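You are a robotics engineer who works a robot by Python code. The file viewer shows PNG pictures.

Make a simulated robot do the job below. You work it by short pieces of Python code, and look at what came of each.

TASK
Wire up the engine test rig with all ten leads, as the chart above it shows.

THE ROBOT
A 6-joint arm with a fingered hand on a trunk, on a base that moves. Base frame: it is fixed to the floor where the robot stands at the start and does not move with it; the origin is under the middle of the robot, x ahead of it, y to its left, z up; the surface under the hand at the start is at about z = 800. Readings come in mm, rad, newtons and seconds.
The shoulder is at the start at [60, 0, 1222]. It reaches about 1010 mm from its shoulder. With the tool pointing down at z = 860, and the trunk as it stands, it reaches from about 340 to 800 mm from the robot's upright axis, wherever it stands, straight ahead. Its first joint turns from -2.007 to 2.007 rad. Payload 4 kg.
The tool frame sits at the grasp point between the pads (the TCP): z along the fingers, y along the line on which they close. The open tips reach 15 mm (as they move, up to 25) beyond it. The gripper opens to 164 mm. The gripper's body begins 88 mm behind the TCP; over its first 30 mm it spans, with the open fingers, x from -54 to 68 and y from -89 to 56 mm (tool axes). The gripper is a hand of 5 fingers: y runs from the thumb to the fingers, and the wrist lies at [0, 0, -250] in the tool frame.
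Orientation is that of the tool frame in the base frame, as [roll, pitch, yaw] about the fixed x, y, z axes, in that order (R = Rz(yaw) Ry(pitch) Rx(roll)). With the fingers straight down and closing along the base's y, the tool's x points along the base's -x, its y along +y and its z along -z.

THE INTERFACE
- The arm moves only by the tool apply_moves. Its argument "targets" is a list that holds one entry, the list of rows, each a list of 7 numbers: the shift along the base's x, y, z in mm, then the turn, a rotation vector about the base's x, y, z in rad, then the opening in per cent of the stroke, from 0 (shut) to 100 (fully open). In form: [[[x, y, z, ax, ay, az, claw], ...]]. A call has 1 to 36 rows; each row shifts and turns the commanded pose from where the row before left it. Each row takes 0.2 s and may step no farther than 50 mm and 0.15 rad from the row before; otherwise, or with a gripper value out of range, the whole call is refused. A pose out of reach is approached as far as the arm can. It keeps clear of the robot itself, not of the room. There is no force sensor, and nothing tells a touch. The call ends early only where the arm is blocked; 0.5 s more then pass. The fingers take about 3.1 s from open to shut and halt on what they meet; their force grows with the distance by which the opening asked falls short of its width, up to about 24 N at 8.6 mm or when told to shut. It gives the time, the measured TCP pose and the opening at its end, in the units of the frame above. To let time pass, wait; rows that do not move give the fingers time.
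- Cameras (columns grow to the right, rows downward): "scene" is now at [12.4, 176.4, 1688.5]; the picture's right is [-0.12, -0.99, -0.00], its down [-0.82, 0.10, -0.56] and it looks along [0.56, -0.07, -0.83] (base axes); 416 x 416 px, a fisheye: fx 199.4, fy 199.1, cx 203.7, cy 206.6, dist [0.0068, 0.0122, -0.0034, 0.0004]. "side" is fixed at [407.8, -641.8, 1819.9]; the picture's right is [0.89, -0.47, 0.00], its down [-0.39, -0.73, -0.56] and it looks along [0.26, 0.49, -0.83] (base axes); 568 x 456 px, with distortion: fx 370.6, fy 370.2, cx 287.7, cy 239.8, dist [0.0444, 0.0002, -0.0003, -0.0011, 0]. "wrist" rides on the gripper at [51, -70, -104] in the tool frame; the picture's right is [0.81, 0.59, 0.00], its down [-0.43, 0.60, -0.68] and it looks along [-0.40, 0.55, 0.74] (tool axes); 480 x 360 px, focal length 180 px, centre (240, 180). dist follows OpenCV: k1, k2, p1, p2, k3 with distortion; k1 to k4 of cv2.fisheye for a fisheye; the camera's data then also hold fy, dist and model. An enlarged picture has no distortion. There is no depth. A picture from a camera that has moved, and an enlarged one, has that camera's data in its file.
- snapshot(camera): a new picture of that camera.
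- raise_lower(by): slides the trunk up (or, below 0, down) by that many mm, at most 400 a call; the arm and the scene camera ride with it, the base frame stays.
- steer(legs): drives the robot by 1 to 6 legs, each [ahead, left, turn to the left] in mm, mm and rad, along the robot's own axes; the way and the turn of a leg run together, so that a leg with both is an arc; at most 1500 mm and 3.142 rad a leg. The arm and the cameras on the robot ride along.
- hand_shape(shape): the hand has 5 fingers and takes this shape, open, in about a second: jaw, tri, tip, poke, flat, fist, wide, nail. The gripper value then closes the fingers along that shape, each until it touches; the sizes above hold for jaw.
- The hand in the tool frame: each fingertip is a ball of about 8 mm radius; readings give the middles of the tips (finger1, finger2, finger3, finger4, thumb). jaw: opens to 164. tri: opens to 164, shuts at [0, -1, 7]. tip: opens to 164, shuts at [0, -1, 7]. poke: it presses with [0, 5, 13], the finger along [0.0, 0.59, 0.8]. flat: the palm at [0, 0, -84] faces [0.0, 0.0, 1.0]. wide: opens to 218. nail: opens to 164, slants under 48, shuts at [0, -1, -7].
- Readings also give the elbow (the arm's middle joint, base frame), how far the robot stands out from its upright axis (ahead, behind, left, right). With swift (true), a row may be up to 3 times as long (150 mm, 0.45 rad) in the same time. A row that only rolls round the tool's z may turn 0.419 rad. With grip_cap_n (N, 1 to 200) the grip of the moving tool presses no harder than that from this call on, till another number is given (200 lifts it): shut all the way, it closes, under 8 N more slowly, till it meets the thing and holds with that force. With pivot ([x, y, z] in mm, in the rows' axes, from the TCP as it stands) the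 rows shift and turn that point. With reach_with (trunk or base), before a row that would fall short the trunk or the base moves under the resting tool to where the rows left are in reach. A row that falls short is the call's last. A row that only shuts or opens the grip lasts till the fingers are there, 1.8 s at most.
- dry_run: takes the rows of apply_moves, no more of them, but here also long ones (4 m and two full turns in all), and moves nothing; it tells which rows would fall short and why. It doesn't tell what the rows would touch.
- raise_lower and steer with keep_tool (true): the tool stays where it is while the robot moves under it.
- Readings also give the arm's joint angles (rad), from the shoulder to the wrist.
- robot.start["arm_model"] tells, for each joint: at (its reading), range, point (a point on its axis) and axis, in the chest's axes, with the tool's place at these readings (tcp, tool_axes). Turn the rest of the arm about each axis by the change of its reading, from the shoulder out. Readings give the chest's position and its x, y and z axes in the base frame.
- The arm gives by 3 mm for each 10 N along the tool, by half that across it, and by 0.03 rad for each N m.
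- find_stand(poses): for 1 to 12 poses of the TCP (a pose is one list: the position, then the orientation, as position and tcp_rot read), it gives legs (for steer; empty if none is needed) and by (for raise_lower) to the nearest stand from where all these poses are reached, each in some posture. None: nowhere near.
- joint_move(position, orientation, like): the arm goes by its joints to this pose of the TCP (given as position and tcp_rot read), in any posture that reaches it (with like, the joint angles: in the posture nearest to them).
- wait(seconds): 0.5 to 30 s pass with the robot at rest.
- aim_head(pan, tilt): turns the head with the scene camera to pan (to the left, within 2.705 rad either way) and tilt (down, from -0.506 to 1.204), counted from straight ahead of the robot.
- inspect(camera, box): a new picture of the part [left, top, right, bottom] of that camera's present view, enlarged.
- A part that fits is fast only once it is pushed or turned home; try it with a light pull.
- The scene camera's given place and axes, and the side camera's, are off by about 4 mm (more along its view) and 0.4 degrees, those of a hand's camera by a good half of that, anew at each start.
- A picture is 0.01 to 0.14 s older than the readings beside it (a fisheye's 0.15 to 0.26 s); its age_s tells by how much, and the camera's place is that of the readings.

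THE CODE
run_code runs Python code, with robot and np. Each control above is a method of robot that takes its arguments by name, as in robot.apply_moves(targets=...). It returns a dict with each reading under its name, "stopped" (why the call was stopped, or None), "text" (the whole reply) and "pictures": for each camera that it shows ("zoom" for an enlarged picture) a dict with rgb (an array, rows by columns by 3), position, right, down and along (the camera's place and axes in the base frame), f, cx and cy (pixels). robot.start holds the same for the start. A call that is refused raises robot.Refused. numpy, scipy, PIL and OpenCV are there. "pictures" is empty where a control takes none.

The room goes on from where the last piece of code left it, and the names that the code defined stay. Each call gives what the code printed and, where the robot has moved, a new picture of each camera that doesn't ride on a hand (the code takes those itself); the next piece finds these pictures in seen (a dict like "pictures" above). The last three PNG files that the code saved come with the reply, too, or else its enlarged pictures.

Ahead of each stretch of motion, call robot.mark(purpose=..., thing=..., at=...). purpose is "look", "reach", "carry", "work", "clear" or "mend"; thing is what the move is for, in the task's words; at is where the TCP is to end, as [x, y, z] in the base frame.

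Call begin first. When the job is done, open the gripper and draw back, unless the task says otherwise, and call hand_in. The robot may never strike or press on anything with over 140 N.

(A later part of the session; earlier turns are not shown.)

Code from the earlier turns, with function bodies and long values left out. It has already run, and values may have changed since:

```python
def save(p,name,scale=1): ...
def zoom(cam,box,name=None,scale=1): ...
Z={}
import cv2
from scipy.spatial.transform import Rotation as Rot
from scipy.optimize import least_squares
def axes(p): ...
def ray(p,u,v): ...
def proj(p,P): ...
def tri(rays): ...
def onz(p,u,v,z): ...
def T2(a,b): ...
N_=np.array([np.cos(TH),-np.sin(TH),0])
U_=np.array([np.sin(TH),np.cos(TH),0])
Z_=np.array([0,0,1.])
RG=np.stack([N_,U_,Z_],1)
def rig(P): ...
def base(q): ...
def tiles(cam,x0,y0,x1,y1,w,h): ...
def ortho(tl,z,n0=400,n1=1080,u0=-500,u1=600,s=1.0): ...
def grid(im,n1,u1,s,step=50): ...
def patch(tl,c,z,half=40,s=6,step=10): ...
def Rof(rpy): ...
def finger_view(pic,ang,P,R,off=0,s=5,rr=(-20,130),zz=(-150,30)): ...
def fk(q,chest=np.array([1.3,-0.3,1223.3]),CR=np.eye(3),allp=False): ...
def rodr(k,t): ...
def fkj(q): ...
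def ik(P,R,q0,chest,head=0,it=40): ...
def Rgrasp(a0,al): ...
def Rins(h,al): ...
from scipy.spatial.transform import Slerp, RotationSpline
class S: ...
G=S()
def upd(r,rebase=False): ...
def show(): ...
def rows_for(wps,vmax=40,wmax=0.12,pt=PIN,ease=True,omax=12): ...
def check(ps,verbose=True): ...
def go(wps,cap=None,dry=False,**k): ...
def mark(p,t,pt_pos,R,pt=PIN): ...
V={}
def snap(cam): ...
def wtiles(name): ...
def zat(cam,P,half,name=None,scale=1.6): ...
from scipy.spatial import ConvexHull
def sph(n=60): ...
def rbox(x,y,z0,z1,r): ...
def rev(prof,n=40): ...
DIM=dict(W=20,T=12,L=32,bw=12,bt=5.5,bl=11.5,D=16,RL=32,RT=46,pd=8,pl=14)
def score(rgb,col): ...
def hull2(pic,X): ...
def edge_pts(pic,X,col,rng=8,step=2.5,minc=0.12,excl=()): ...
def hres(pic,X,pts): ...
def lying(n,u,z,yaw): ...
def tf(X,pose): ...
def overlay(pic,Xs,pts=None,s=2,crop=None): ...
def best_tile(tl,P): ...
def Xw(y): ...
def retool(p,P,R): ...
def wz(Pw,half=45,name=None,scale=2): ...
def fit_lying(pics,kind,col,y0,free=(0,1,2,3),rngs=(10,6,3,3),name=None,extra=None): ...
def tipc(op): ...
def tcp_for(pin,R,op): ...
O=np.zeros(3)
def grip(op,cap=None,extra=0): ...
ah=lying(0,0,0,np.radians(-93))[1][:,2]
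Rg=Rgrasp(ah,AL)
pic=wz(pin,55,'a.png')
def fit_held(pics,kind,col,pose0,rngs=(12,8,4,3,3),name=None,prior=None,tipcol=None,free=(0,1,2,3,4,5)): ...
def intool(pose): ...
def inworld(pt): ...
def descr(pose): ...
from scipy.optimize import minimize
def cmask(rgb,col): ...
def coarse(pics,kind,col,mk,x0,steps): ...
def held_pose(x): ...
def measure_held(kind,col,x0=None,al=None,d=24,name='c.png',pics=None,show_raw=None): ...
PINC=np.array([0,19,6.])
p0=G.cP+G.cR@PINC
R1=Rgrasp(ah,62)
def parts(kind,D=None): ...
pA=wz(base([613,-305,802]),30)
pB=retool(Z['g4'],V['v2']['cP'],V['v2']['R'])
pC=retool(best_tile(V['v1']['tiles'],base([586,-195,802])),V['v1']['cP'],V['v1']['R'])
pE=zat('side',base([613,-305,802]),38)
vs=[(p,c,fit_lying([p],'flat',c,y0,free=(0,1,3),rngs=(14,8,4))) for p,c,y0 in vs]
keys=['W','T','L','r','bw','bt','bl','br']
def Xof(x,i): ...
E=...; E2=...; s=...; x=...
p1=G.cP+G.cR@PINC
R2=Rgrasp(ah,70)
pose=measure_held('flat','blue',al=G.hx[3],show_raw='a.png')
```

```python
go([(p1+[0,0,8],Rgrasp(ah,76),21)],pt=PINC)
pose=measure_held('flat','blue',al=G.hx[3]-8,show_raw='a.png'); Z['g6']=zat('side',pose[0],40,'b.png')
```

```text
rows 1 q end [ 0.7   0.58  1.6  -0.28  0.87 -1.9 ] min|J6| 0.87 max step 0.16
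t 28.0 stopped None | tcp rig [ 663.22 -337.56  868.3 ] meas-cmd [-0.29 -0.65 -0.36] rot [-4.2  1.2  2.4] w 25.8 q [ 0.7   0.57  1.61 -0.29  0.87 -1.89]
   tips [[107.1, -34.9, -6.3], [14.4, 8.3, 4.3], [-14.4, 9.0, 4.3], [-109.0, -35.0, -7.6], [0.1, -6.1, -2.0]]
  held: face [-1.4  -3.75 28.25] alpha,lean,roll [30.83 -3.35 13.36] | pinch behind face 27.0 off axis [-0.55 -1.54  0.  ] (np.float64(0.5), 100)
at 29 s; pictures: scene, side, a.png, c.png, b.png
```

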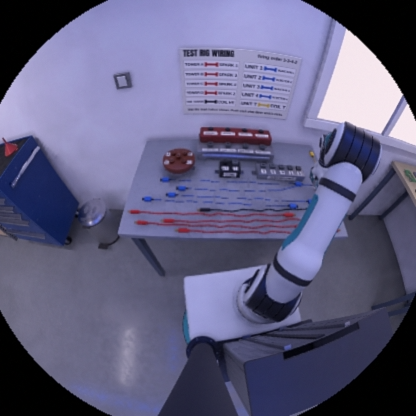

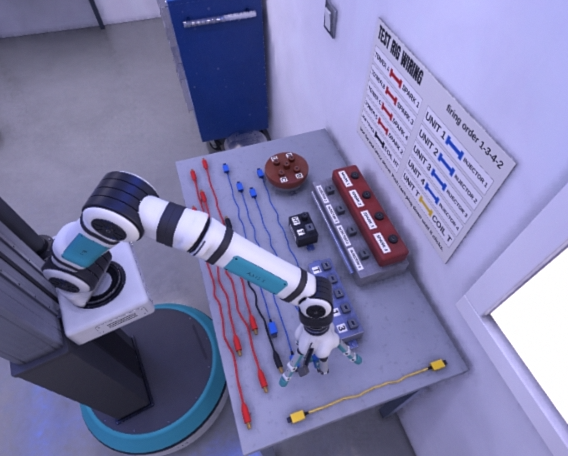

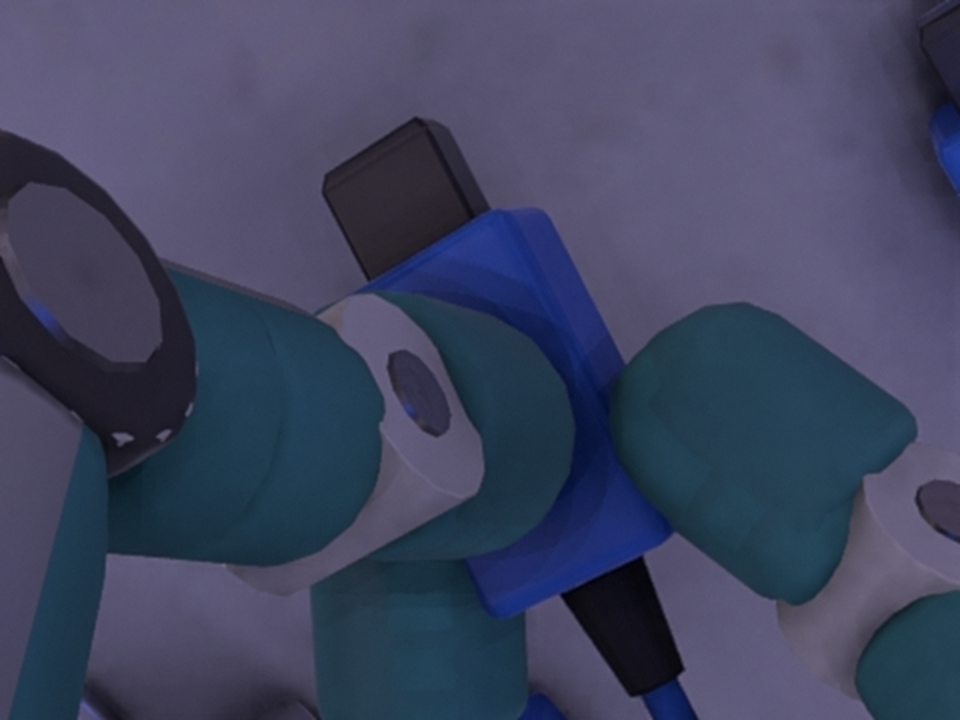

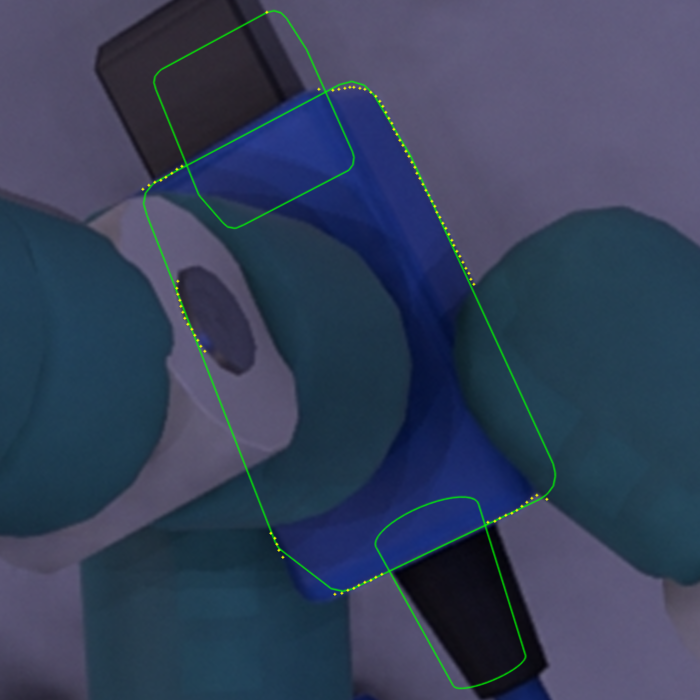

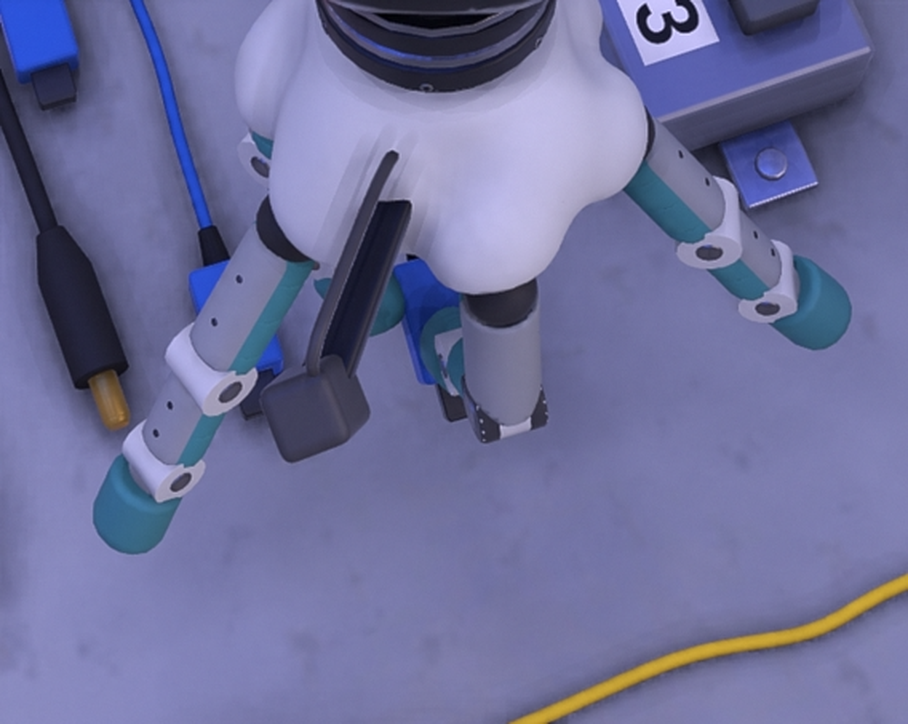

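```python
r=robot.wait(seconds=0.5); upd(r); show()
def measure_held(kind,col,x0=None,al=None,d=24,name='c.png',pics=None,show_raw=None,crs=True):
    mid=(G.tips[1]+G.tips[2])/2
    if x0 is None: x0=np.r_[mid+d*np.array([0,-np.sin(np.radians(al)),np.cos(np.radians(al))])+3*np.array([0,np.cos(np.radians(al)),np.sin(np.radians(al))])*(kind=='flat'),al,0,0]
    x0=np.array(x0,float)
    if pics is None: pics=[wz(tf(np.array([0,0,-10.]),held_pose(x0)),42,show_raw)]
    G.hpics=pics; x1=x0
    if crs:
        xc=coarse(pics,kind,col,lambda w:held_pose([x0[0],w[0],w[1],w[2],w[3],x0[5]]),[x0[1],x0[2],x0[3],x0[4]],[3,3,2,1.5])
        x1=[x0[0],xc[0],xc[1],xc[2],xc[3],x0[5]]
    def prior(pose):
        t=intool(pose); a=t[1][:,2]; s=(mid-t[0])@a; c=t[0]+s*a
        return np.array([(c[0]-mid[0])*.7]*6+[t[1][:,0]@np.cross([1,0,0],a)*(8 if kind=='flat' else 30)]*3)
    pose=fit_held(pics,kind,col,held_pose(x1),rngs=(12,8,5,3,3),name=name,prior=prior,tipcol='dark' if kind=='flat' else 'gold')
    t=intool(pose); a=t[1][:,2]; s=(mid-t[0])@a; off=mid-t[0]-s*a
    e=Rot.from_matrix(t[1]).as_euler('XYZ',degrees=True); G.hx=np.r_[t[0],e]; G.held=t
    print('  held: face',t[0],'alpha,lean,roll',e,'| pinch behind face',round(-s,1),'off axis',off@t[1],'thumb',(G.tips[4]-t[0])@t[1],G.fitres)
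    return pose
pose=measure_held('flat','blue',x0=[-0.4,-10.3,19.7,56.4,0,0],show_raw='a.png',crs=False); Z['g6']=zat('side',pose[0],40,'b.png')
```

```text
t 29.3 stopped None | tcp rig [ 662.85 -337.82  868.1 ] meas-cmd [-0.65 -0.9  -0.56] rot [-3.1  2.2  2.4] w 25.9 q [ 0.7   0.57  1.61 -0.29  0.86 -1.89]
   tips [[92.8, -29.8, 3.9], [15.9, 9.3, 3.5], [-14.4, 9.0, 4.3], [-95.4, -31.4, 3.4], [0.4, -6.7, -1.1]]
  held: face [  0.19 -10.48  20.16] alpha,lean,roll [58.14  0.71 -0.72] | pinch behind face 25.2 off axis [ 0.92 -3.44  0.  ] thumb [  0.59 -16.06 -14.42] (np.float64(0.2), 213)
at 29 s; pictures: scene, side, a.png, c.png, b.png
```

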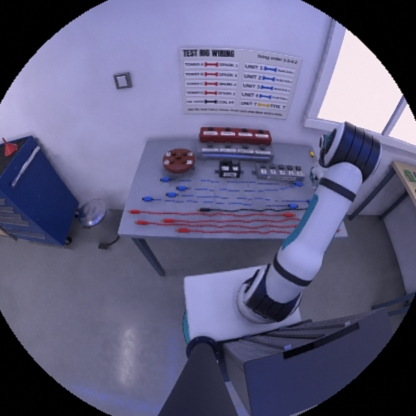

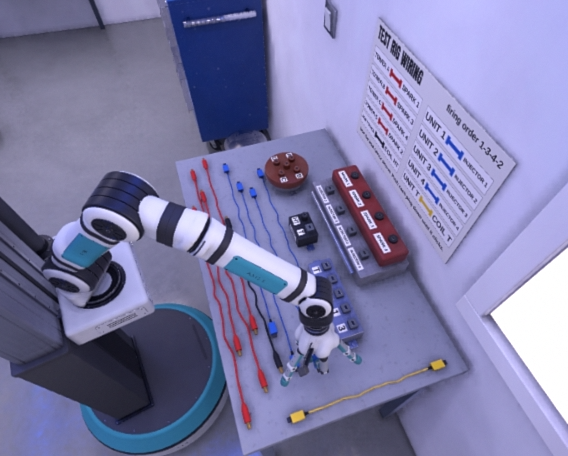

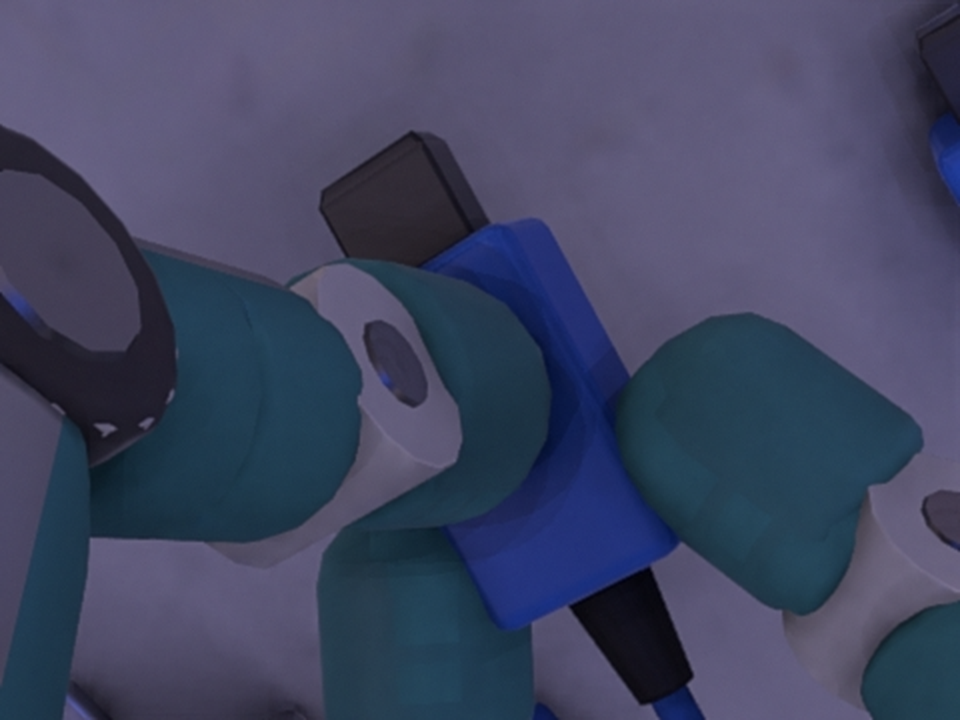

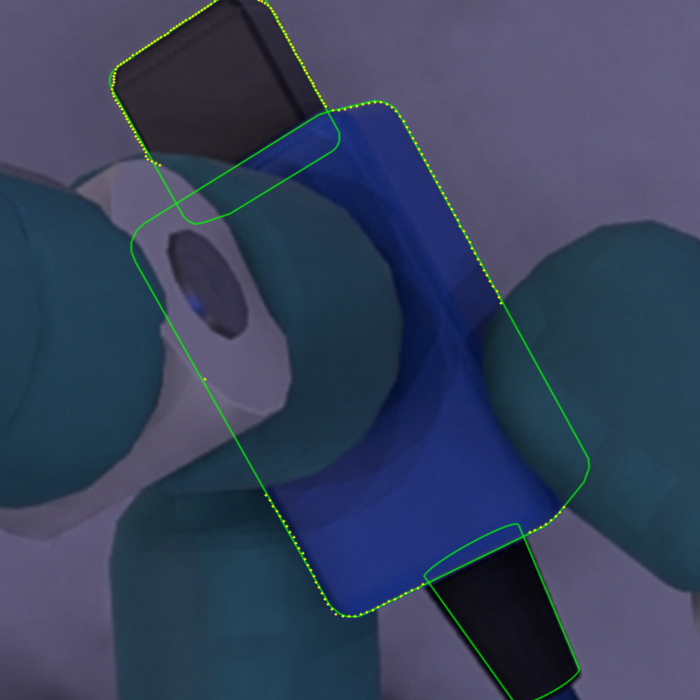

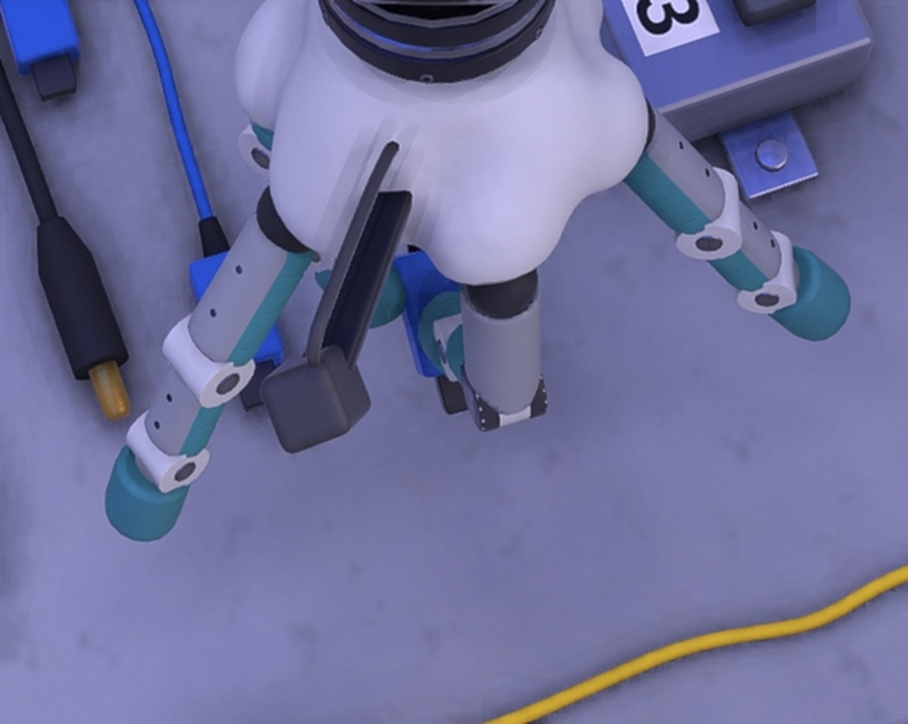

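```python
def tip_tool(kind): return G.held[0]+G.held[1][:,2]*(DIM['bl'] if kind=='flat' else DIM['pl'])
tt=tip_tool('flat'); print(tt, rig(G.cP+G.cR@tt))
spot=base([690,-360,795]); Rp=Rins(-N_,47)
mark('carry','blue lead, right plug',spot+[0,0,12],Rp,tt)
Rm=Slerp([0,1],Rot.from_matrix([G.cR,Rp]))(0.5).as_matrix()
ps=go([(base([678,-360,835]),Rm,30),(spot+[0,0,14],Rp,30)],pt=tt,dry=True)
print(np.round(check(ps,False),2))
for P,R in ps: print([rig(P+R@np.array(t)).round(0).tolist() for t in ([100,-33,0],[-100,-33,0],[0,-53,-38])])
```

```text
[  0.33 -19.9   26.02] [ 661.84 -362.47  848.23]
  rows 17 q end [ 1.02  0.59  1.89  1.49  0.59 -2.15] min|J6| 0.59 max step 0.16
[[ 0.71  0.58  1.59 -0.24  0.87 -1.89]
 [ 0.74  0.58  1.59 -0.17  0.86 -1.87]
 [ 0.76  0.58  1.58 -0.09  0.85 -1.86]
 [ 0.79  0.58  1.58  0.    0.84 -1.84]
 [ 0.81  0.58  1.58  0.09  0.82 -1.83]
 [ 0.84  0.58  1.59  0.18  0.8  -1.82]
 [ 0.86  0.58  1.61  0.27  0.77 -1.81]
 [ 0.88  0.57  1.63  0.37  0.75 -1.81]
 [ 0.91  0.57  1.65  0.48  0.72 -1.82]
 [ 0.93  0.57  1.68  0.59  0.69 -1.83]
 [ 0.95  0.57  1.71  0.71  0.66 -1.86]
 [ 0.97  0.57  1.74  0.84  0.64 -1.89]
 [ 0.98  0.57  1.78  0.99  0.62 -1.94]
 [ 1.    0.57  1.82  1.14  0.6  -2.  ]
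 [ 1.01  0.58  1.85  1.31  0.59 -2.07]
 [ 1.02  0.58  1.88  1.43  0.59 -2.12]
 [ 1.02  0.59  1.89  1.49  0.59 -2.15]]
[[562.0, -360.0, 874.0], [761.0, -379.0, 878.0], [660.0, -380.0, 917.0]]
[[564.0, -353.0, 868.0], [760.0, -387.0, 881.0], [657.0, -383.0, 915.0]]
[[566.0, -345.0, 862.0], [758.0, -397.0, 883.0], [654.0, -385.0, 912.0]]
[[569.0, -336.0, 856.0], [754.0, -406.0, 884.0], [650.0, -387.0, 909.0]]
[[573.0, -328.0, 850.0], [750.0, -415.0, 884.0], [647.0, -388.0, 904.0]]
[[578.0, -319.0, 845.0], [744.0, -424.0, 884.0], [643.0, -388.0, 899.0]]
[[584.0, -311.0, 840.0], [738.0, -432.0, 882.0], [639.0, -388.0, 894.0]]
[[591.0, -303.0, 836.0], [731.0, -439.0, 879.0], [636.0, -387.0, 888.0]]
[[598.0, -295.0, 832.0], [723.0, -445.0, 875.0], [632.0, -385.0, 882.0]]
[[606.0, -288.0, 829.0], [715.0, -451.0, 870.0], [629.0, -383.0, 875.0]]
[[614.0, -281.0, 826.0], [706.0, -455.0, 863.0], [627.0, -381.0, 868.0]]
[[623.0, -275.0, 823.0], [697.0, -458.0, 856.0], [624.0, -378.0, 861.0]]
[[633.0, -270.0, 821.0], [688.0, -461.0, 848.0], [623.0, -374.0, 853.0]]
[[642.0, -266.0, 819.0], [679.0, -462.0, 838.0], [621.0, -370.0, 845.0]]
[[652.0, -263.0, 818.0], [671.0, -462.0, 828.0], [621.0, -365.0, 837.0]]
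[[659.0, -261.0, 817.0], [665.0, -461.0, 821.0], [621.0, -362.0, 831.0]]
[[662.0, -260.0, 817.0], [662.0, -460.0, 817.0], [621.0, -360.0, 828.0]]
at 29 s; pictures: none, as the robot has not moved
```

```python
go([(base([678,-360,835]),Rm,30),(spot+[0,0,14],Rp,30)],pt=tt)
pose=measure_held('flat','blue',x0=G.hx,show_raw='a.png'); Z['g6']=zat('side',pose[0],75,'b.png')
print('tip rig',rig(pose[0]+pose[1][:,2]*11.1),'axis',rig(pose[1][:,2]))
```

```text
rows 17 q end [ 1.02  0.59  1.89  1.49  0.59 -2.15] min|J6| 0.59 max step 0.16
t 34.0 stopped None | tcp rig [ 683.21 -361.26  841.6 ] meas-cmd [-1.34 -0.94  0.3 ] rot [-0.   2.7  2.9] w 30.4 q [ 1.02  0.58  1.89  1.48  0.6  -2.14]
   tips [[111.8, -36.6, -11.5], [15.3, 17.4, 6.8], [-15.2, 17.8, 5.5], [-110.3, -36.5, -8.2], [0.1, -22.6, 7.0]]
  held: face [-0.76 -2.43 21.22] alpha,lean,roll [63.88 -0.8   0.02] | pinch behind face 24.6 off axis [ 0.47 -4.72 -0.  ] thumb [  1.02 -21.65  11.84] (np.float64(0.34), 223)
tip rig [ 695.12 -361.21  814.4 ] axis [-0.29 -0.01 -0.96]
at 34 s; pictures: scene, side, a.png, c.png, b.png
```

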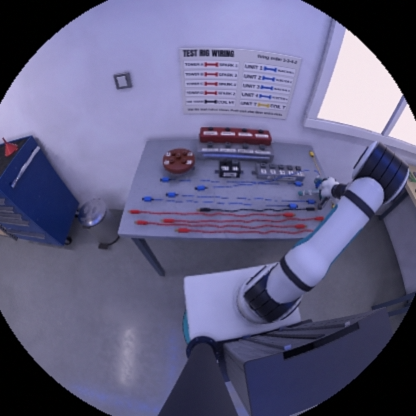

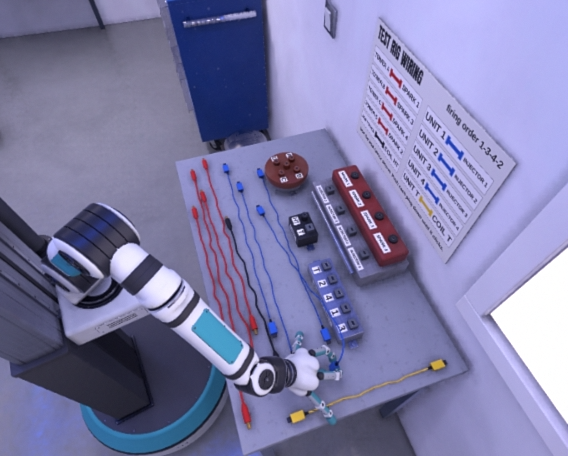

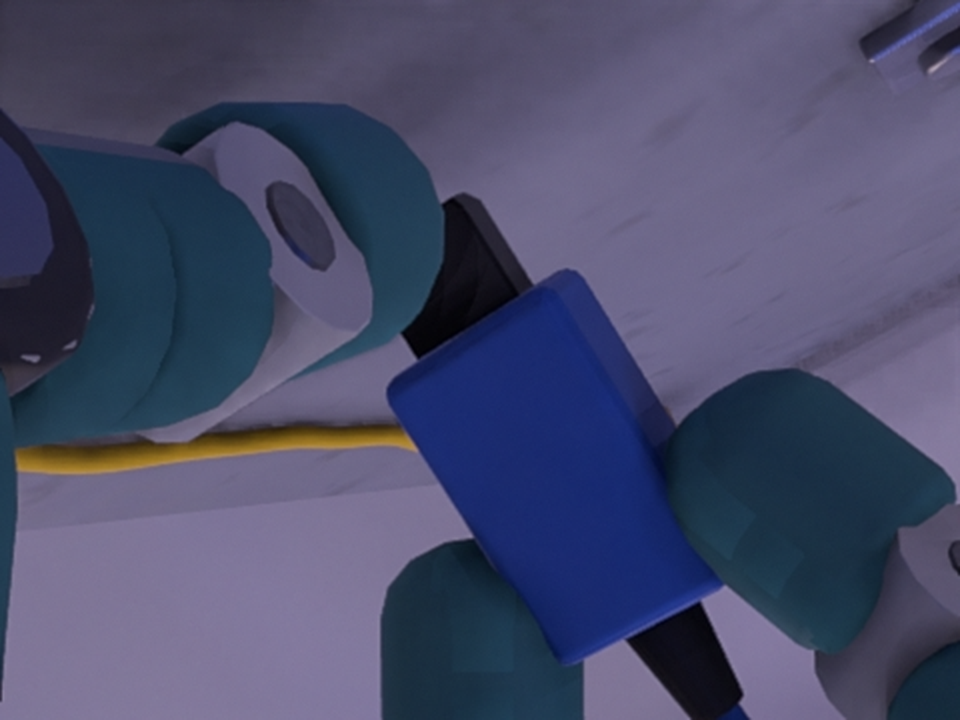

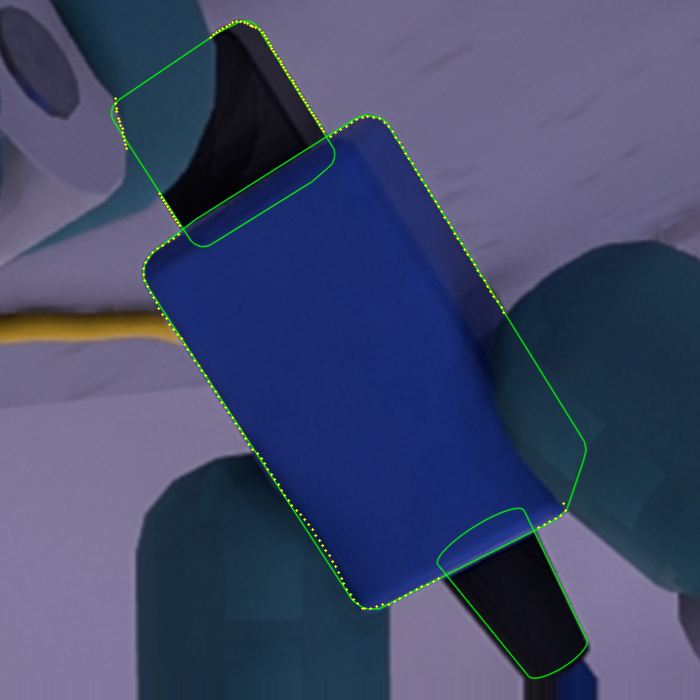

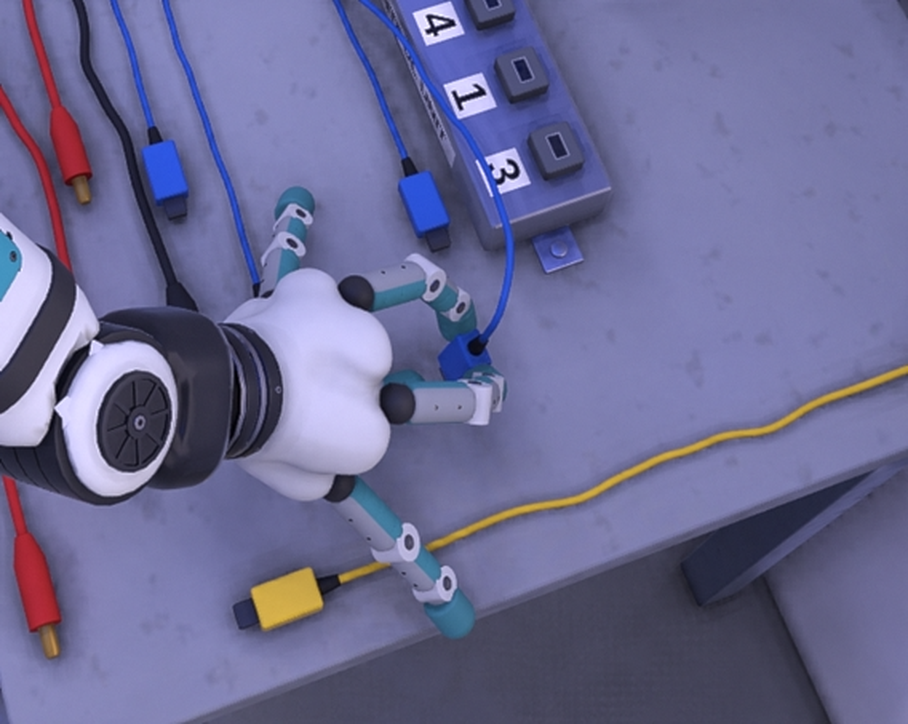

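```python
grip(0)
pose=measure_held('flat','blue',al=62,d=25,show_raw='a.png'); Z['g6']=zat('side',pose[0],45,'b.png')
print('tip rig',rig(pose[0]+pose[1][:,2]*11.1),'axis',rig(pose[1][:,2]))
```

```text
t 36.1 stopped None | tcp rig [ 683.13 -361.38  841.7 ] meas-cmd [-1.42 -1.05  0.4 ] rot [-0.   2.7  2.9] w 14.4 q [ 1.02  0.58  1.89  1.48  0.6  -2.14]
   tips [[103.4, -33.4, -3.5], [8.8, -2.9, -5.1], [-13.2, 9.9, 4.2], [-102.4, -33.1, -2.0], [0.6, 11.9, -9.3]]
  held: face [  0.67 -12.3   17.99] alpha,lean,roll [37.13  6.84 -0.1 ] | pinch behind face 24.4 off axis [ 0.04  1.46 -0.  ] thumb [  4.26   2.82 -36.12] (np.float64(0.51), 44)
tip rig [ 691.11 -358.32  809.16] axis [ 0.17  0.12 -0.98]
at 38 s; pictures: scene, side, a.png, c.png, b.png
```

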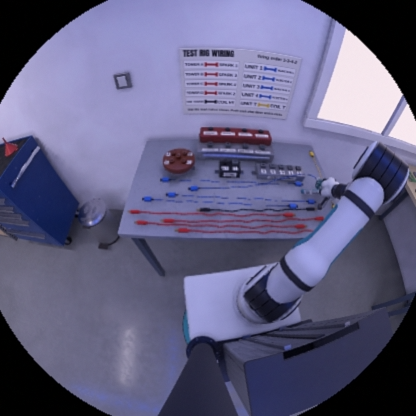

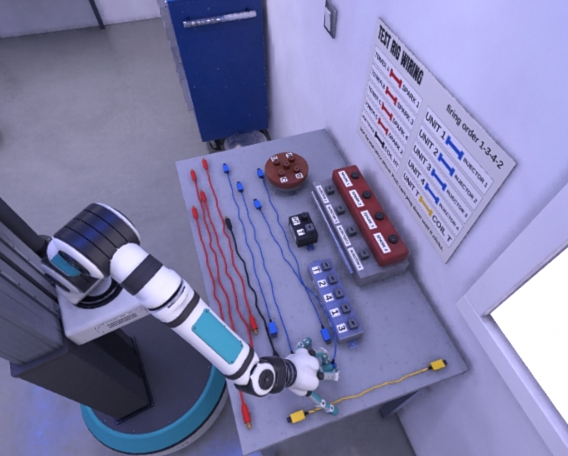

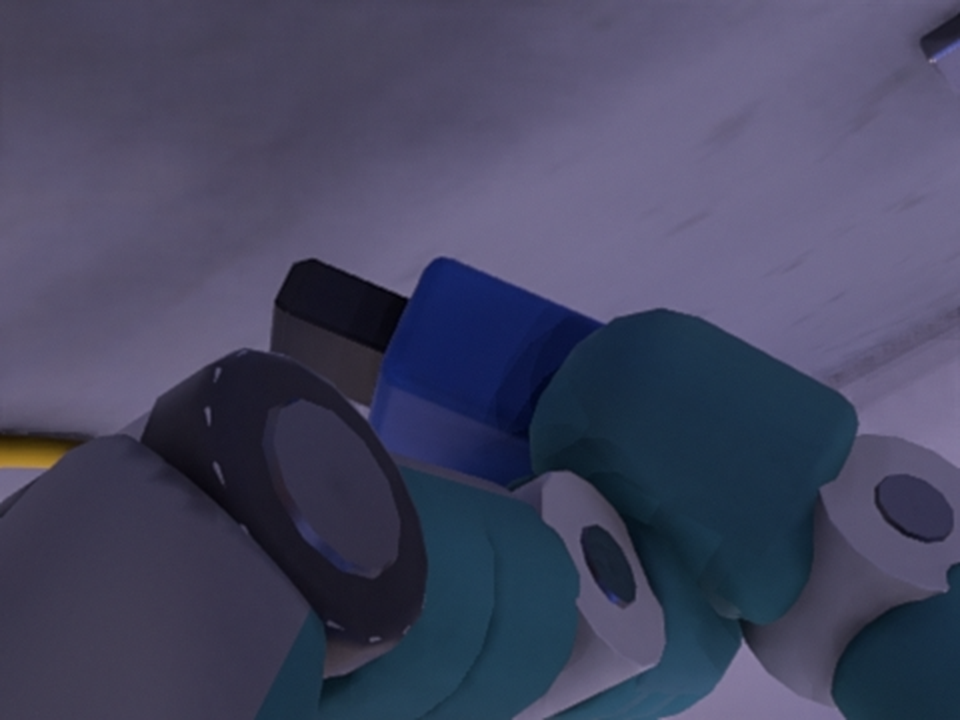

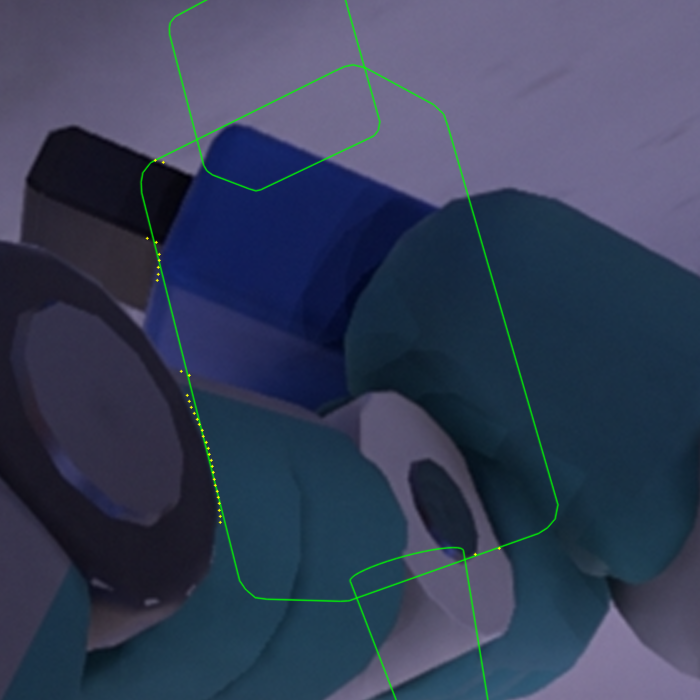

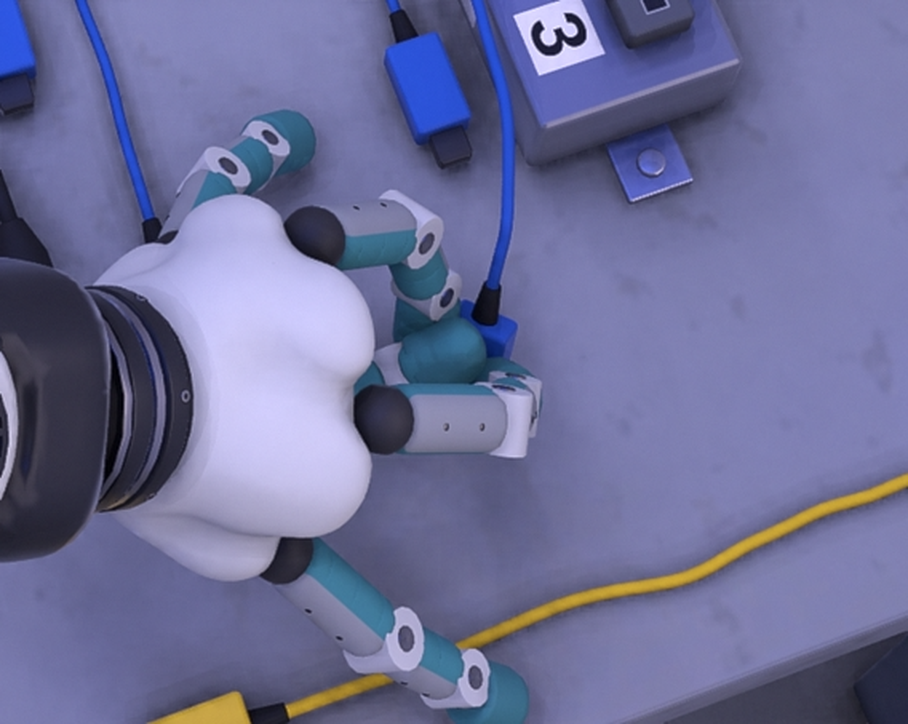

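```python
pw=G.hpics[0]; ps_=Z['g6']
B=parts('flat'); Bb=B['body'][ConvexHull(B['body']).vertices][::3]; Bt=B['tip'][ConvexHull(B['tip']).vertices][::3]; Bo=B['boot'][::4]
# hand-picked points: wrist: blade end centre, face centre ; side: boot end, boot base
def res(x):
    pose=inworld((x[:3],Rot.from_rotvec(x[3:]).as_matrix())); f=lambda p,X:proj(p,tf(np.array(X,float),pose))
    return np.r_[f(ps_,[0,0,-45.5])-np.array([493,286])/1.6, f(ps_,[0,0,-33.5])-np.array([486,322])/1.6,
      f(pw,[10,7.25,0])-np.array([438,252])/2,f(pw,[10,-7.25,0])-np.array([378,368])/2,f(pw,[6,3.7,11])-np.array([298,255])/2,f(pw,[6,-3.7,11])-np.array([272,305])/2]
best=[]
for i in range(40):
    s=least_squares(res,np.r_[0,-5,20,Rot.random(random_state=i).as_rotvec()]); best.append((s.cost,s.x))
best.sort(key=lambda a:a[0]); print([round(b[0],1) for b in best[:10]])
x=best[0][1]; pose=inworld((x[:3],Rot.from_rotvec(x[3:]).as_matrix()))
print(x[:3],intool(pose)[1],rig(pose[0]),(RG.T@pose[1]))
save(np.hstack([overlay(p,[tf(v,pose) for v in B.values()],None,2,700) for p in (pw,ps_)]),'a.png')
Z['g7']=zat('scene',pose[0],30,'b.png',2)
```

```text
[np.float64(9.7), np.float64(9.7), np.float64(9.7), np.float64(9.7), np.float64(9.7), np.float64(9.7), np.float64(9.7), np.float64(9.7), np.float64(9.7), np.float64(9.7)]
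[-11.08 -11.69  11.02] [[ 0.78  0.35 -0.52]
 [-0.56  0.03 -0.83]
 [-0.28  0.94  0.22]] [ 684.62 -371.41  825.24] [[-0.59  0.7  -0.4 ]
 [ 0.78  0.35 -0.52]
 [-0.22 -0.62 -0.75]]
at 40 s; pictures: a.png, b.png
```

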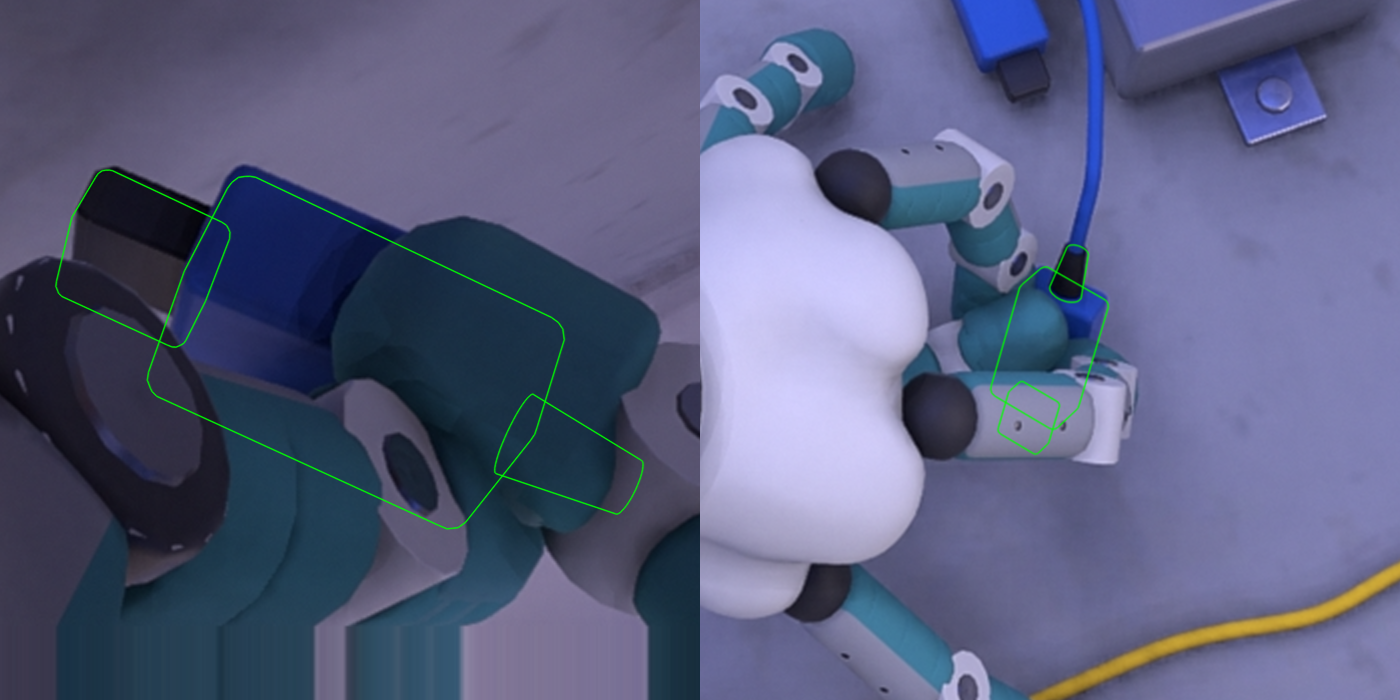

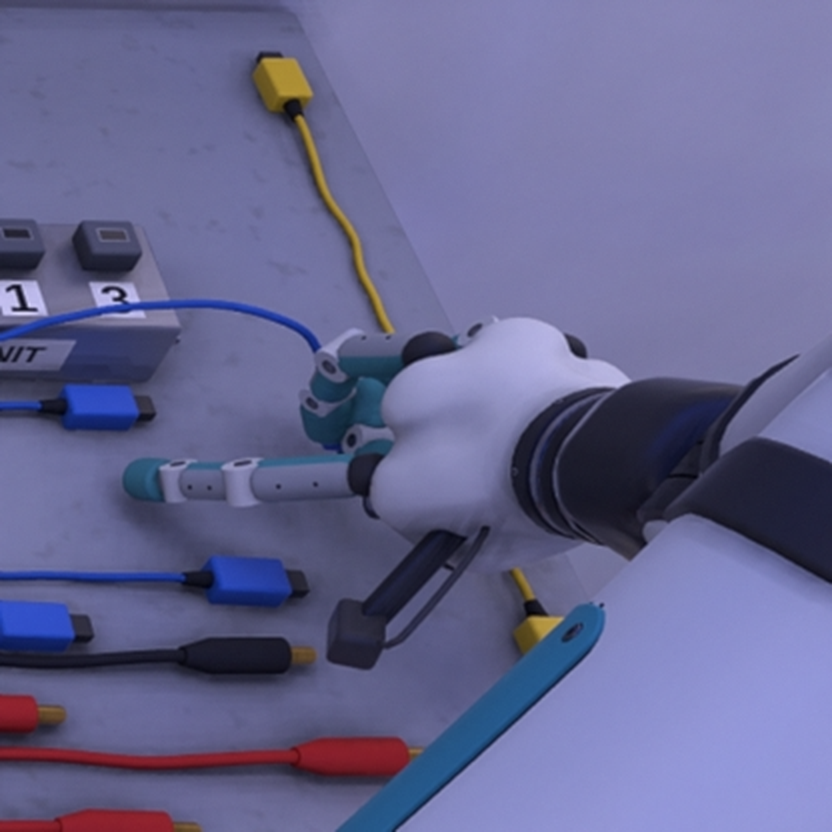

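```python
Rt=intool(pose)[1]; ft=intool(pose)[0]; a=Rt[:,2].copy(); a[2]=0; a/=np.linalg.norm(a)
# tool z down, the plug's axis along -u
Mt=np.stack([a,np.cross([0,0,1.],a),[0,0,1.]],1); Mw=np.stack([-U_,np.cross(-Z_,-U_),-Z_],1); Rd=Mw@Mt.T
low=max(tf(v,(ft,Rt))[:,2].max() for v in B.values()); print('lowest in tool',low)
face=base([680,-362,796.5+low-ft[2]])
mark('mend','blue lead, right plug',face,Rd,ft)
Rm=Slerp([0,1],Rot.from_matrix([G.cR,Rd]))(0.6).as_matrix()
ps=go([(base([682,-366,832]),Rm,0),(face,Rd,0)],pt=ft,dry=True)
for P,R in ps[::2]: print([rig(P+R@np.array(t)).round(0).tolist() for t in ([103,-33,-3],[-103,-33,-3],[0,-45,-38])])
go([(base([682,-366,832]),Rm,0),(face,Rd,0)],pt=ft)
grip(45)
pic=wz(face,60,'a.png'); Z['g6']=zat('side',face,60,'b.png')
```

```text
lowest in tool 19.647233116926657
  rows 13 q end [ 0.79  0.76  1.41 -0.    0.97 -1.65] min|J6| 0.59 max step 0.18
[[655.0, -258.0, 819.0], [663.0, -464.0, 823.0], [626.0, -362.0, 837.0]]
[[636.0, -263.0, 820.0], [677.0, -465.0, 834.0], [626.0, -369.0, 847.0]]
[[617.0, -272.0, 822.0], [693.0, -462.0, 843.0], [629.0, -375.0, 857.0]]
[[600.0, -283.0, 825.0], [710.0, -457.0, 847.0], [633.0, -380.0, 865.0]]
[[586.0, -297.0, 828.0], [725.0, -448.0, 845.0], [640.0, -383.0, 868.0]]
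[[576.0, -311.0, 823.0], [740.0, -436.0, 830.0], [648.0, -384.0, 860.0]]
[[572.0, -319.0, 819.0], [747.0, -429.0, 819.0], [653.0, -384.0, 854.0]]
  rows 13 q end [ 0.79  0.76  1.41 -0.    0.97 -1.65] min|J6| 0.59 max step 0.18
t 43.3 stopped None | tcp rig [ 677.85 -345.1   821.  ] meas-cmd [1.03 1.12 4.85] rot [-5.4 -3.7 -1.8] w 7.0 q [ 0.79  0.75  1.42  0.    0.97 -1.65]
   tips [[89.2, -29.3, 4.9], [10.3, -2.5, -4.2], [-13.2, 9.9, 4.2], [-90.2, -29.0, 4.4], [-0.1, 12.6, -7.6]]
t 45.0 stopped None | tcp rig [ 677.87 -345.19  817.5 ] meas-cmd [1.05 1.02 1.35] rot [ 2.6  3.1 -0.8] w 30.5 q [ 0.79  0.76  1.42  0.    0.97 -1.65]
   tips [[100.9, -33.4, -1.1], [0.5, -12.7, 1.2], [-3.1, -5.6, 5.9], [-100.4, -32.9, -1.6], [0.1, -39.8, 4.1]]
at 46 s; pictures: scene, side, a.png, b.png
```

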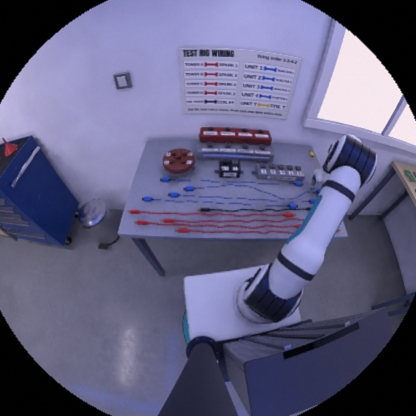

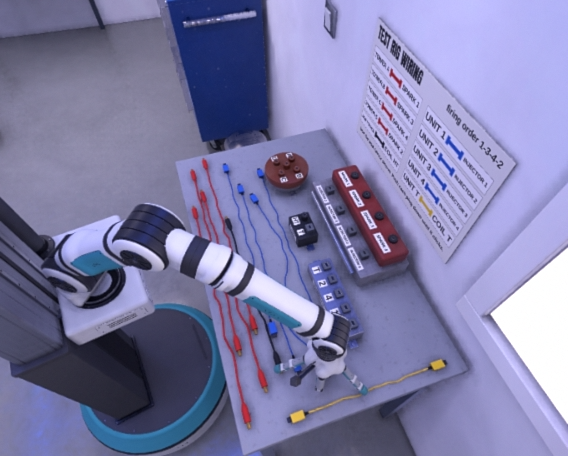

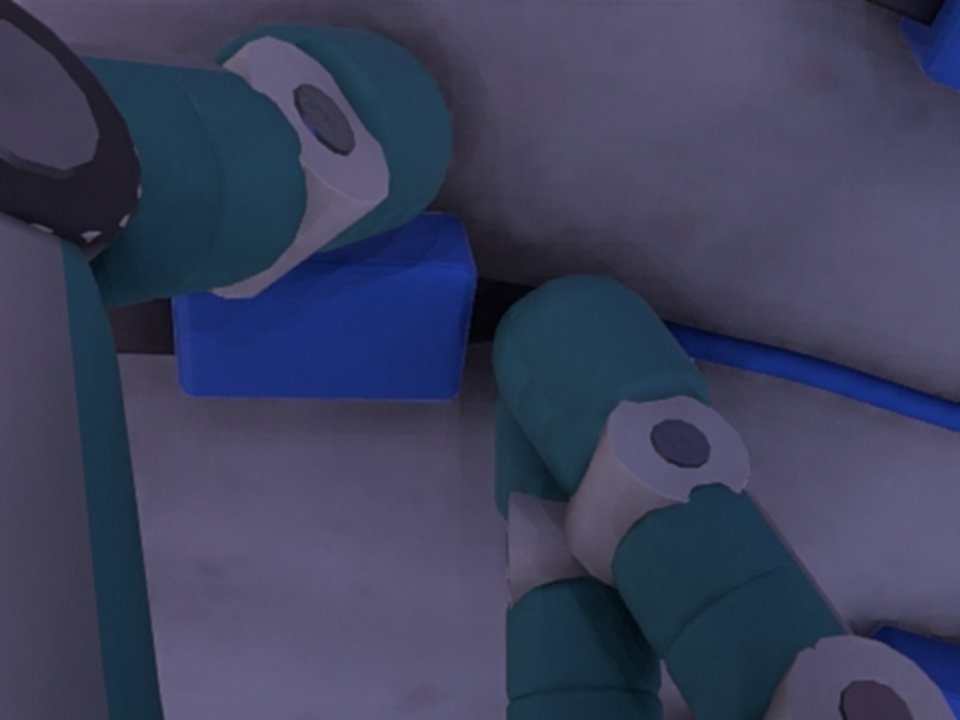

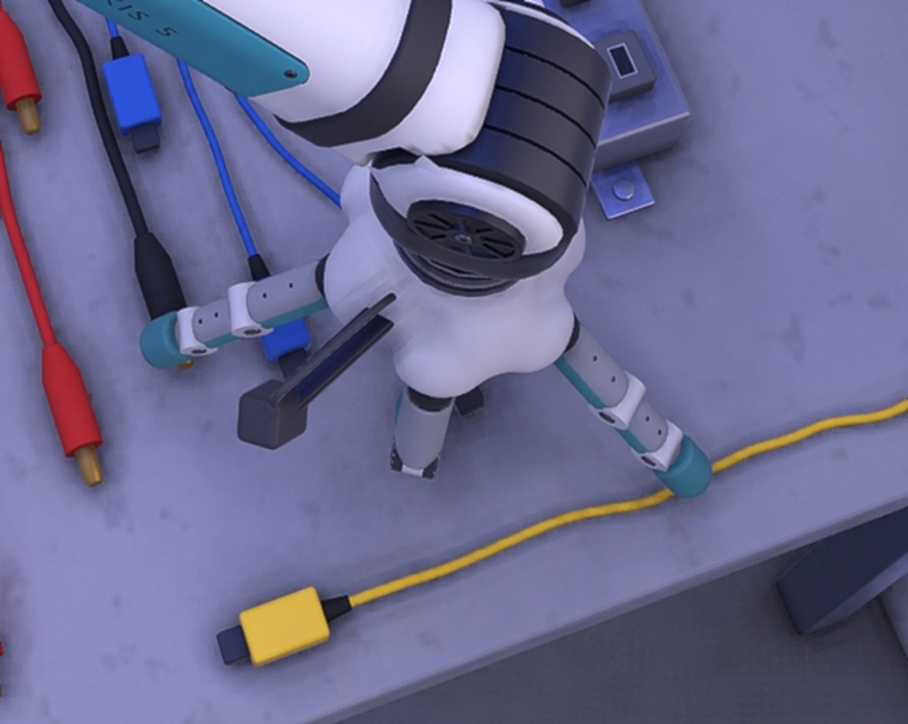

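```python
def find_lying(kind,col,y0,pics,name='c.png',free=(0,1,2,3),st=(8,8,.2)):
    y0=np.array(y0,float); xc=coarse(pics,kind,col,lambda w:lying(w[0],w[1],y0[2],w[2]),y0[[0,1,3]],st)
    return fit_lying(pics,kind,col,[xc[0],xc[1],y0[2],xc[2]],free=free,rngs=(8,5,3,3),name=name)
y=find_lying('flat','blue',[685,-388,802.3,-1.45],[pic],free=(0,1,3))
a0=lying(*y)[1][:,2]; AL=42; Rg=Rgrasp(a0,AL); pin=base([y[0],y[1],804.3])-25*a0
mark('reach','blue lead, right plug',pin,Rg)
Rm=Slerp([0,1],Rot.from_matrix([G.cR,Rg]))(0.25).as_matrix()
go([(G.cP+[0,0,22],Rm,60),(tcp_for(pin+[0,0,22],Rg,60),Rg,60)],pt=O,omax=20)
pic=wz(pin,50,'a.png'); y=find_lying('flat','blue',y,[pic]); Z['g6']=zat('side',pin,90,'b.png')
```

```text
plug [ 686.79 -397.65  802.3 ] yaw deg -69.1 res 0.15 n 78
  rows 12 q end [ 0.65  0.56  1.9  -1.61  0.51 -1.  ] min|J6| 0.51 max step 0.23
t 48.6 stopped None | tcp rig [ 683.37 -388.26  852.3 ] meas-cmd [ 0.02  0.39 -1.53] rot [0.4 2.3 1.1] w 60.4 q [ 0.65  0.56  1.91 -1.62  0.5  -1.  ]
   tips [[112.3, -36.8, -11.3], [21.5, 29.9, 6.0], [-22.0, 31.4, 6.1], [-110.9, -36.4, -8.7], [0.2, -38.1, 6.4]]
  plug [ 668.18 -394.22  821.89] yaw deg -44.4 res 0.13 n 73
at 49 s; pictures: scene, side, a.png, c.png, b.png
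```

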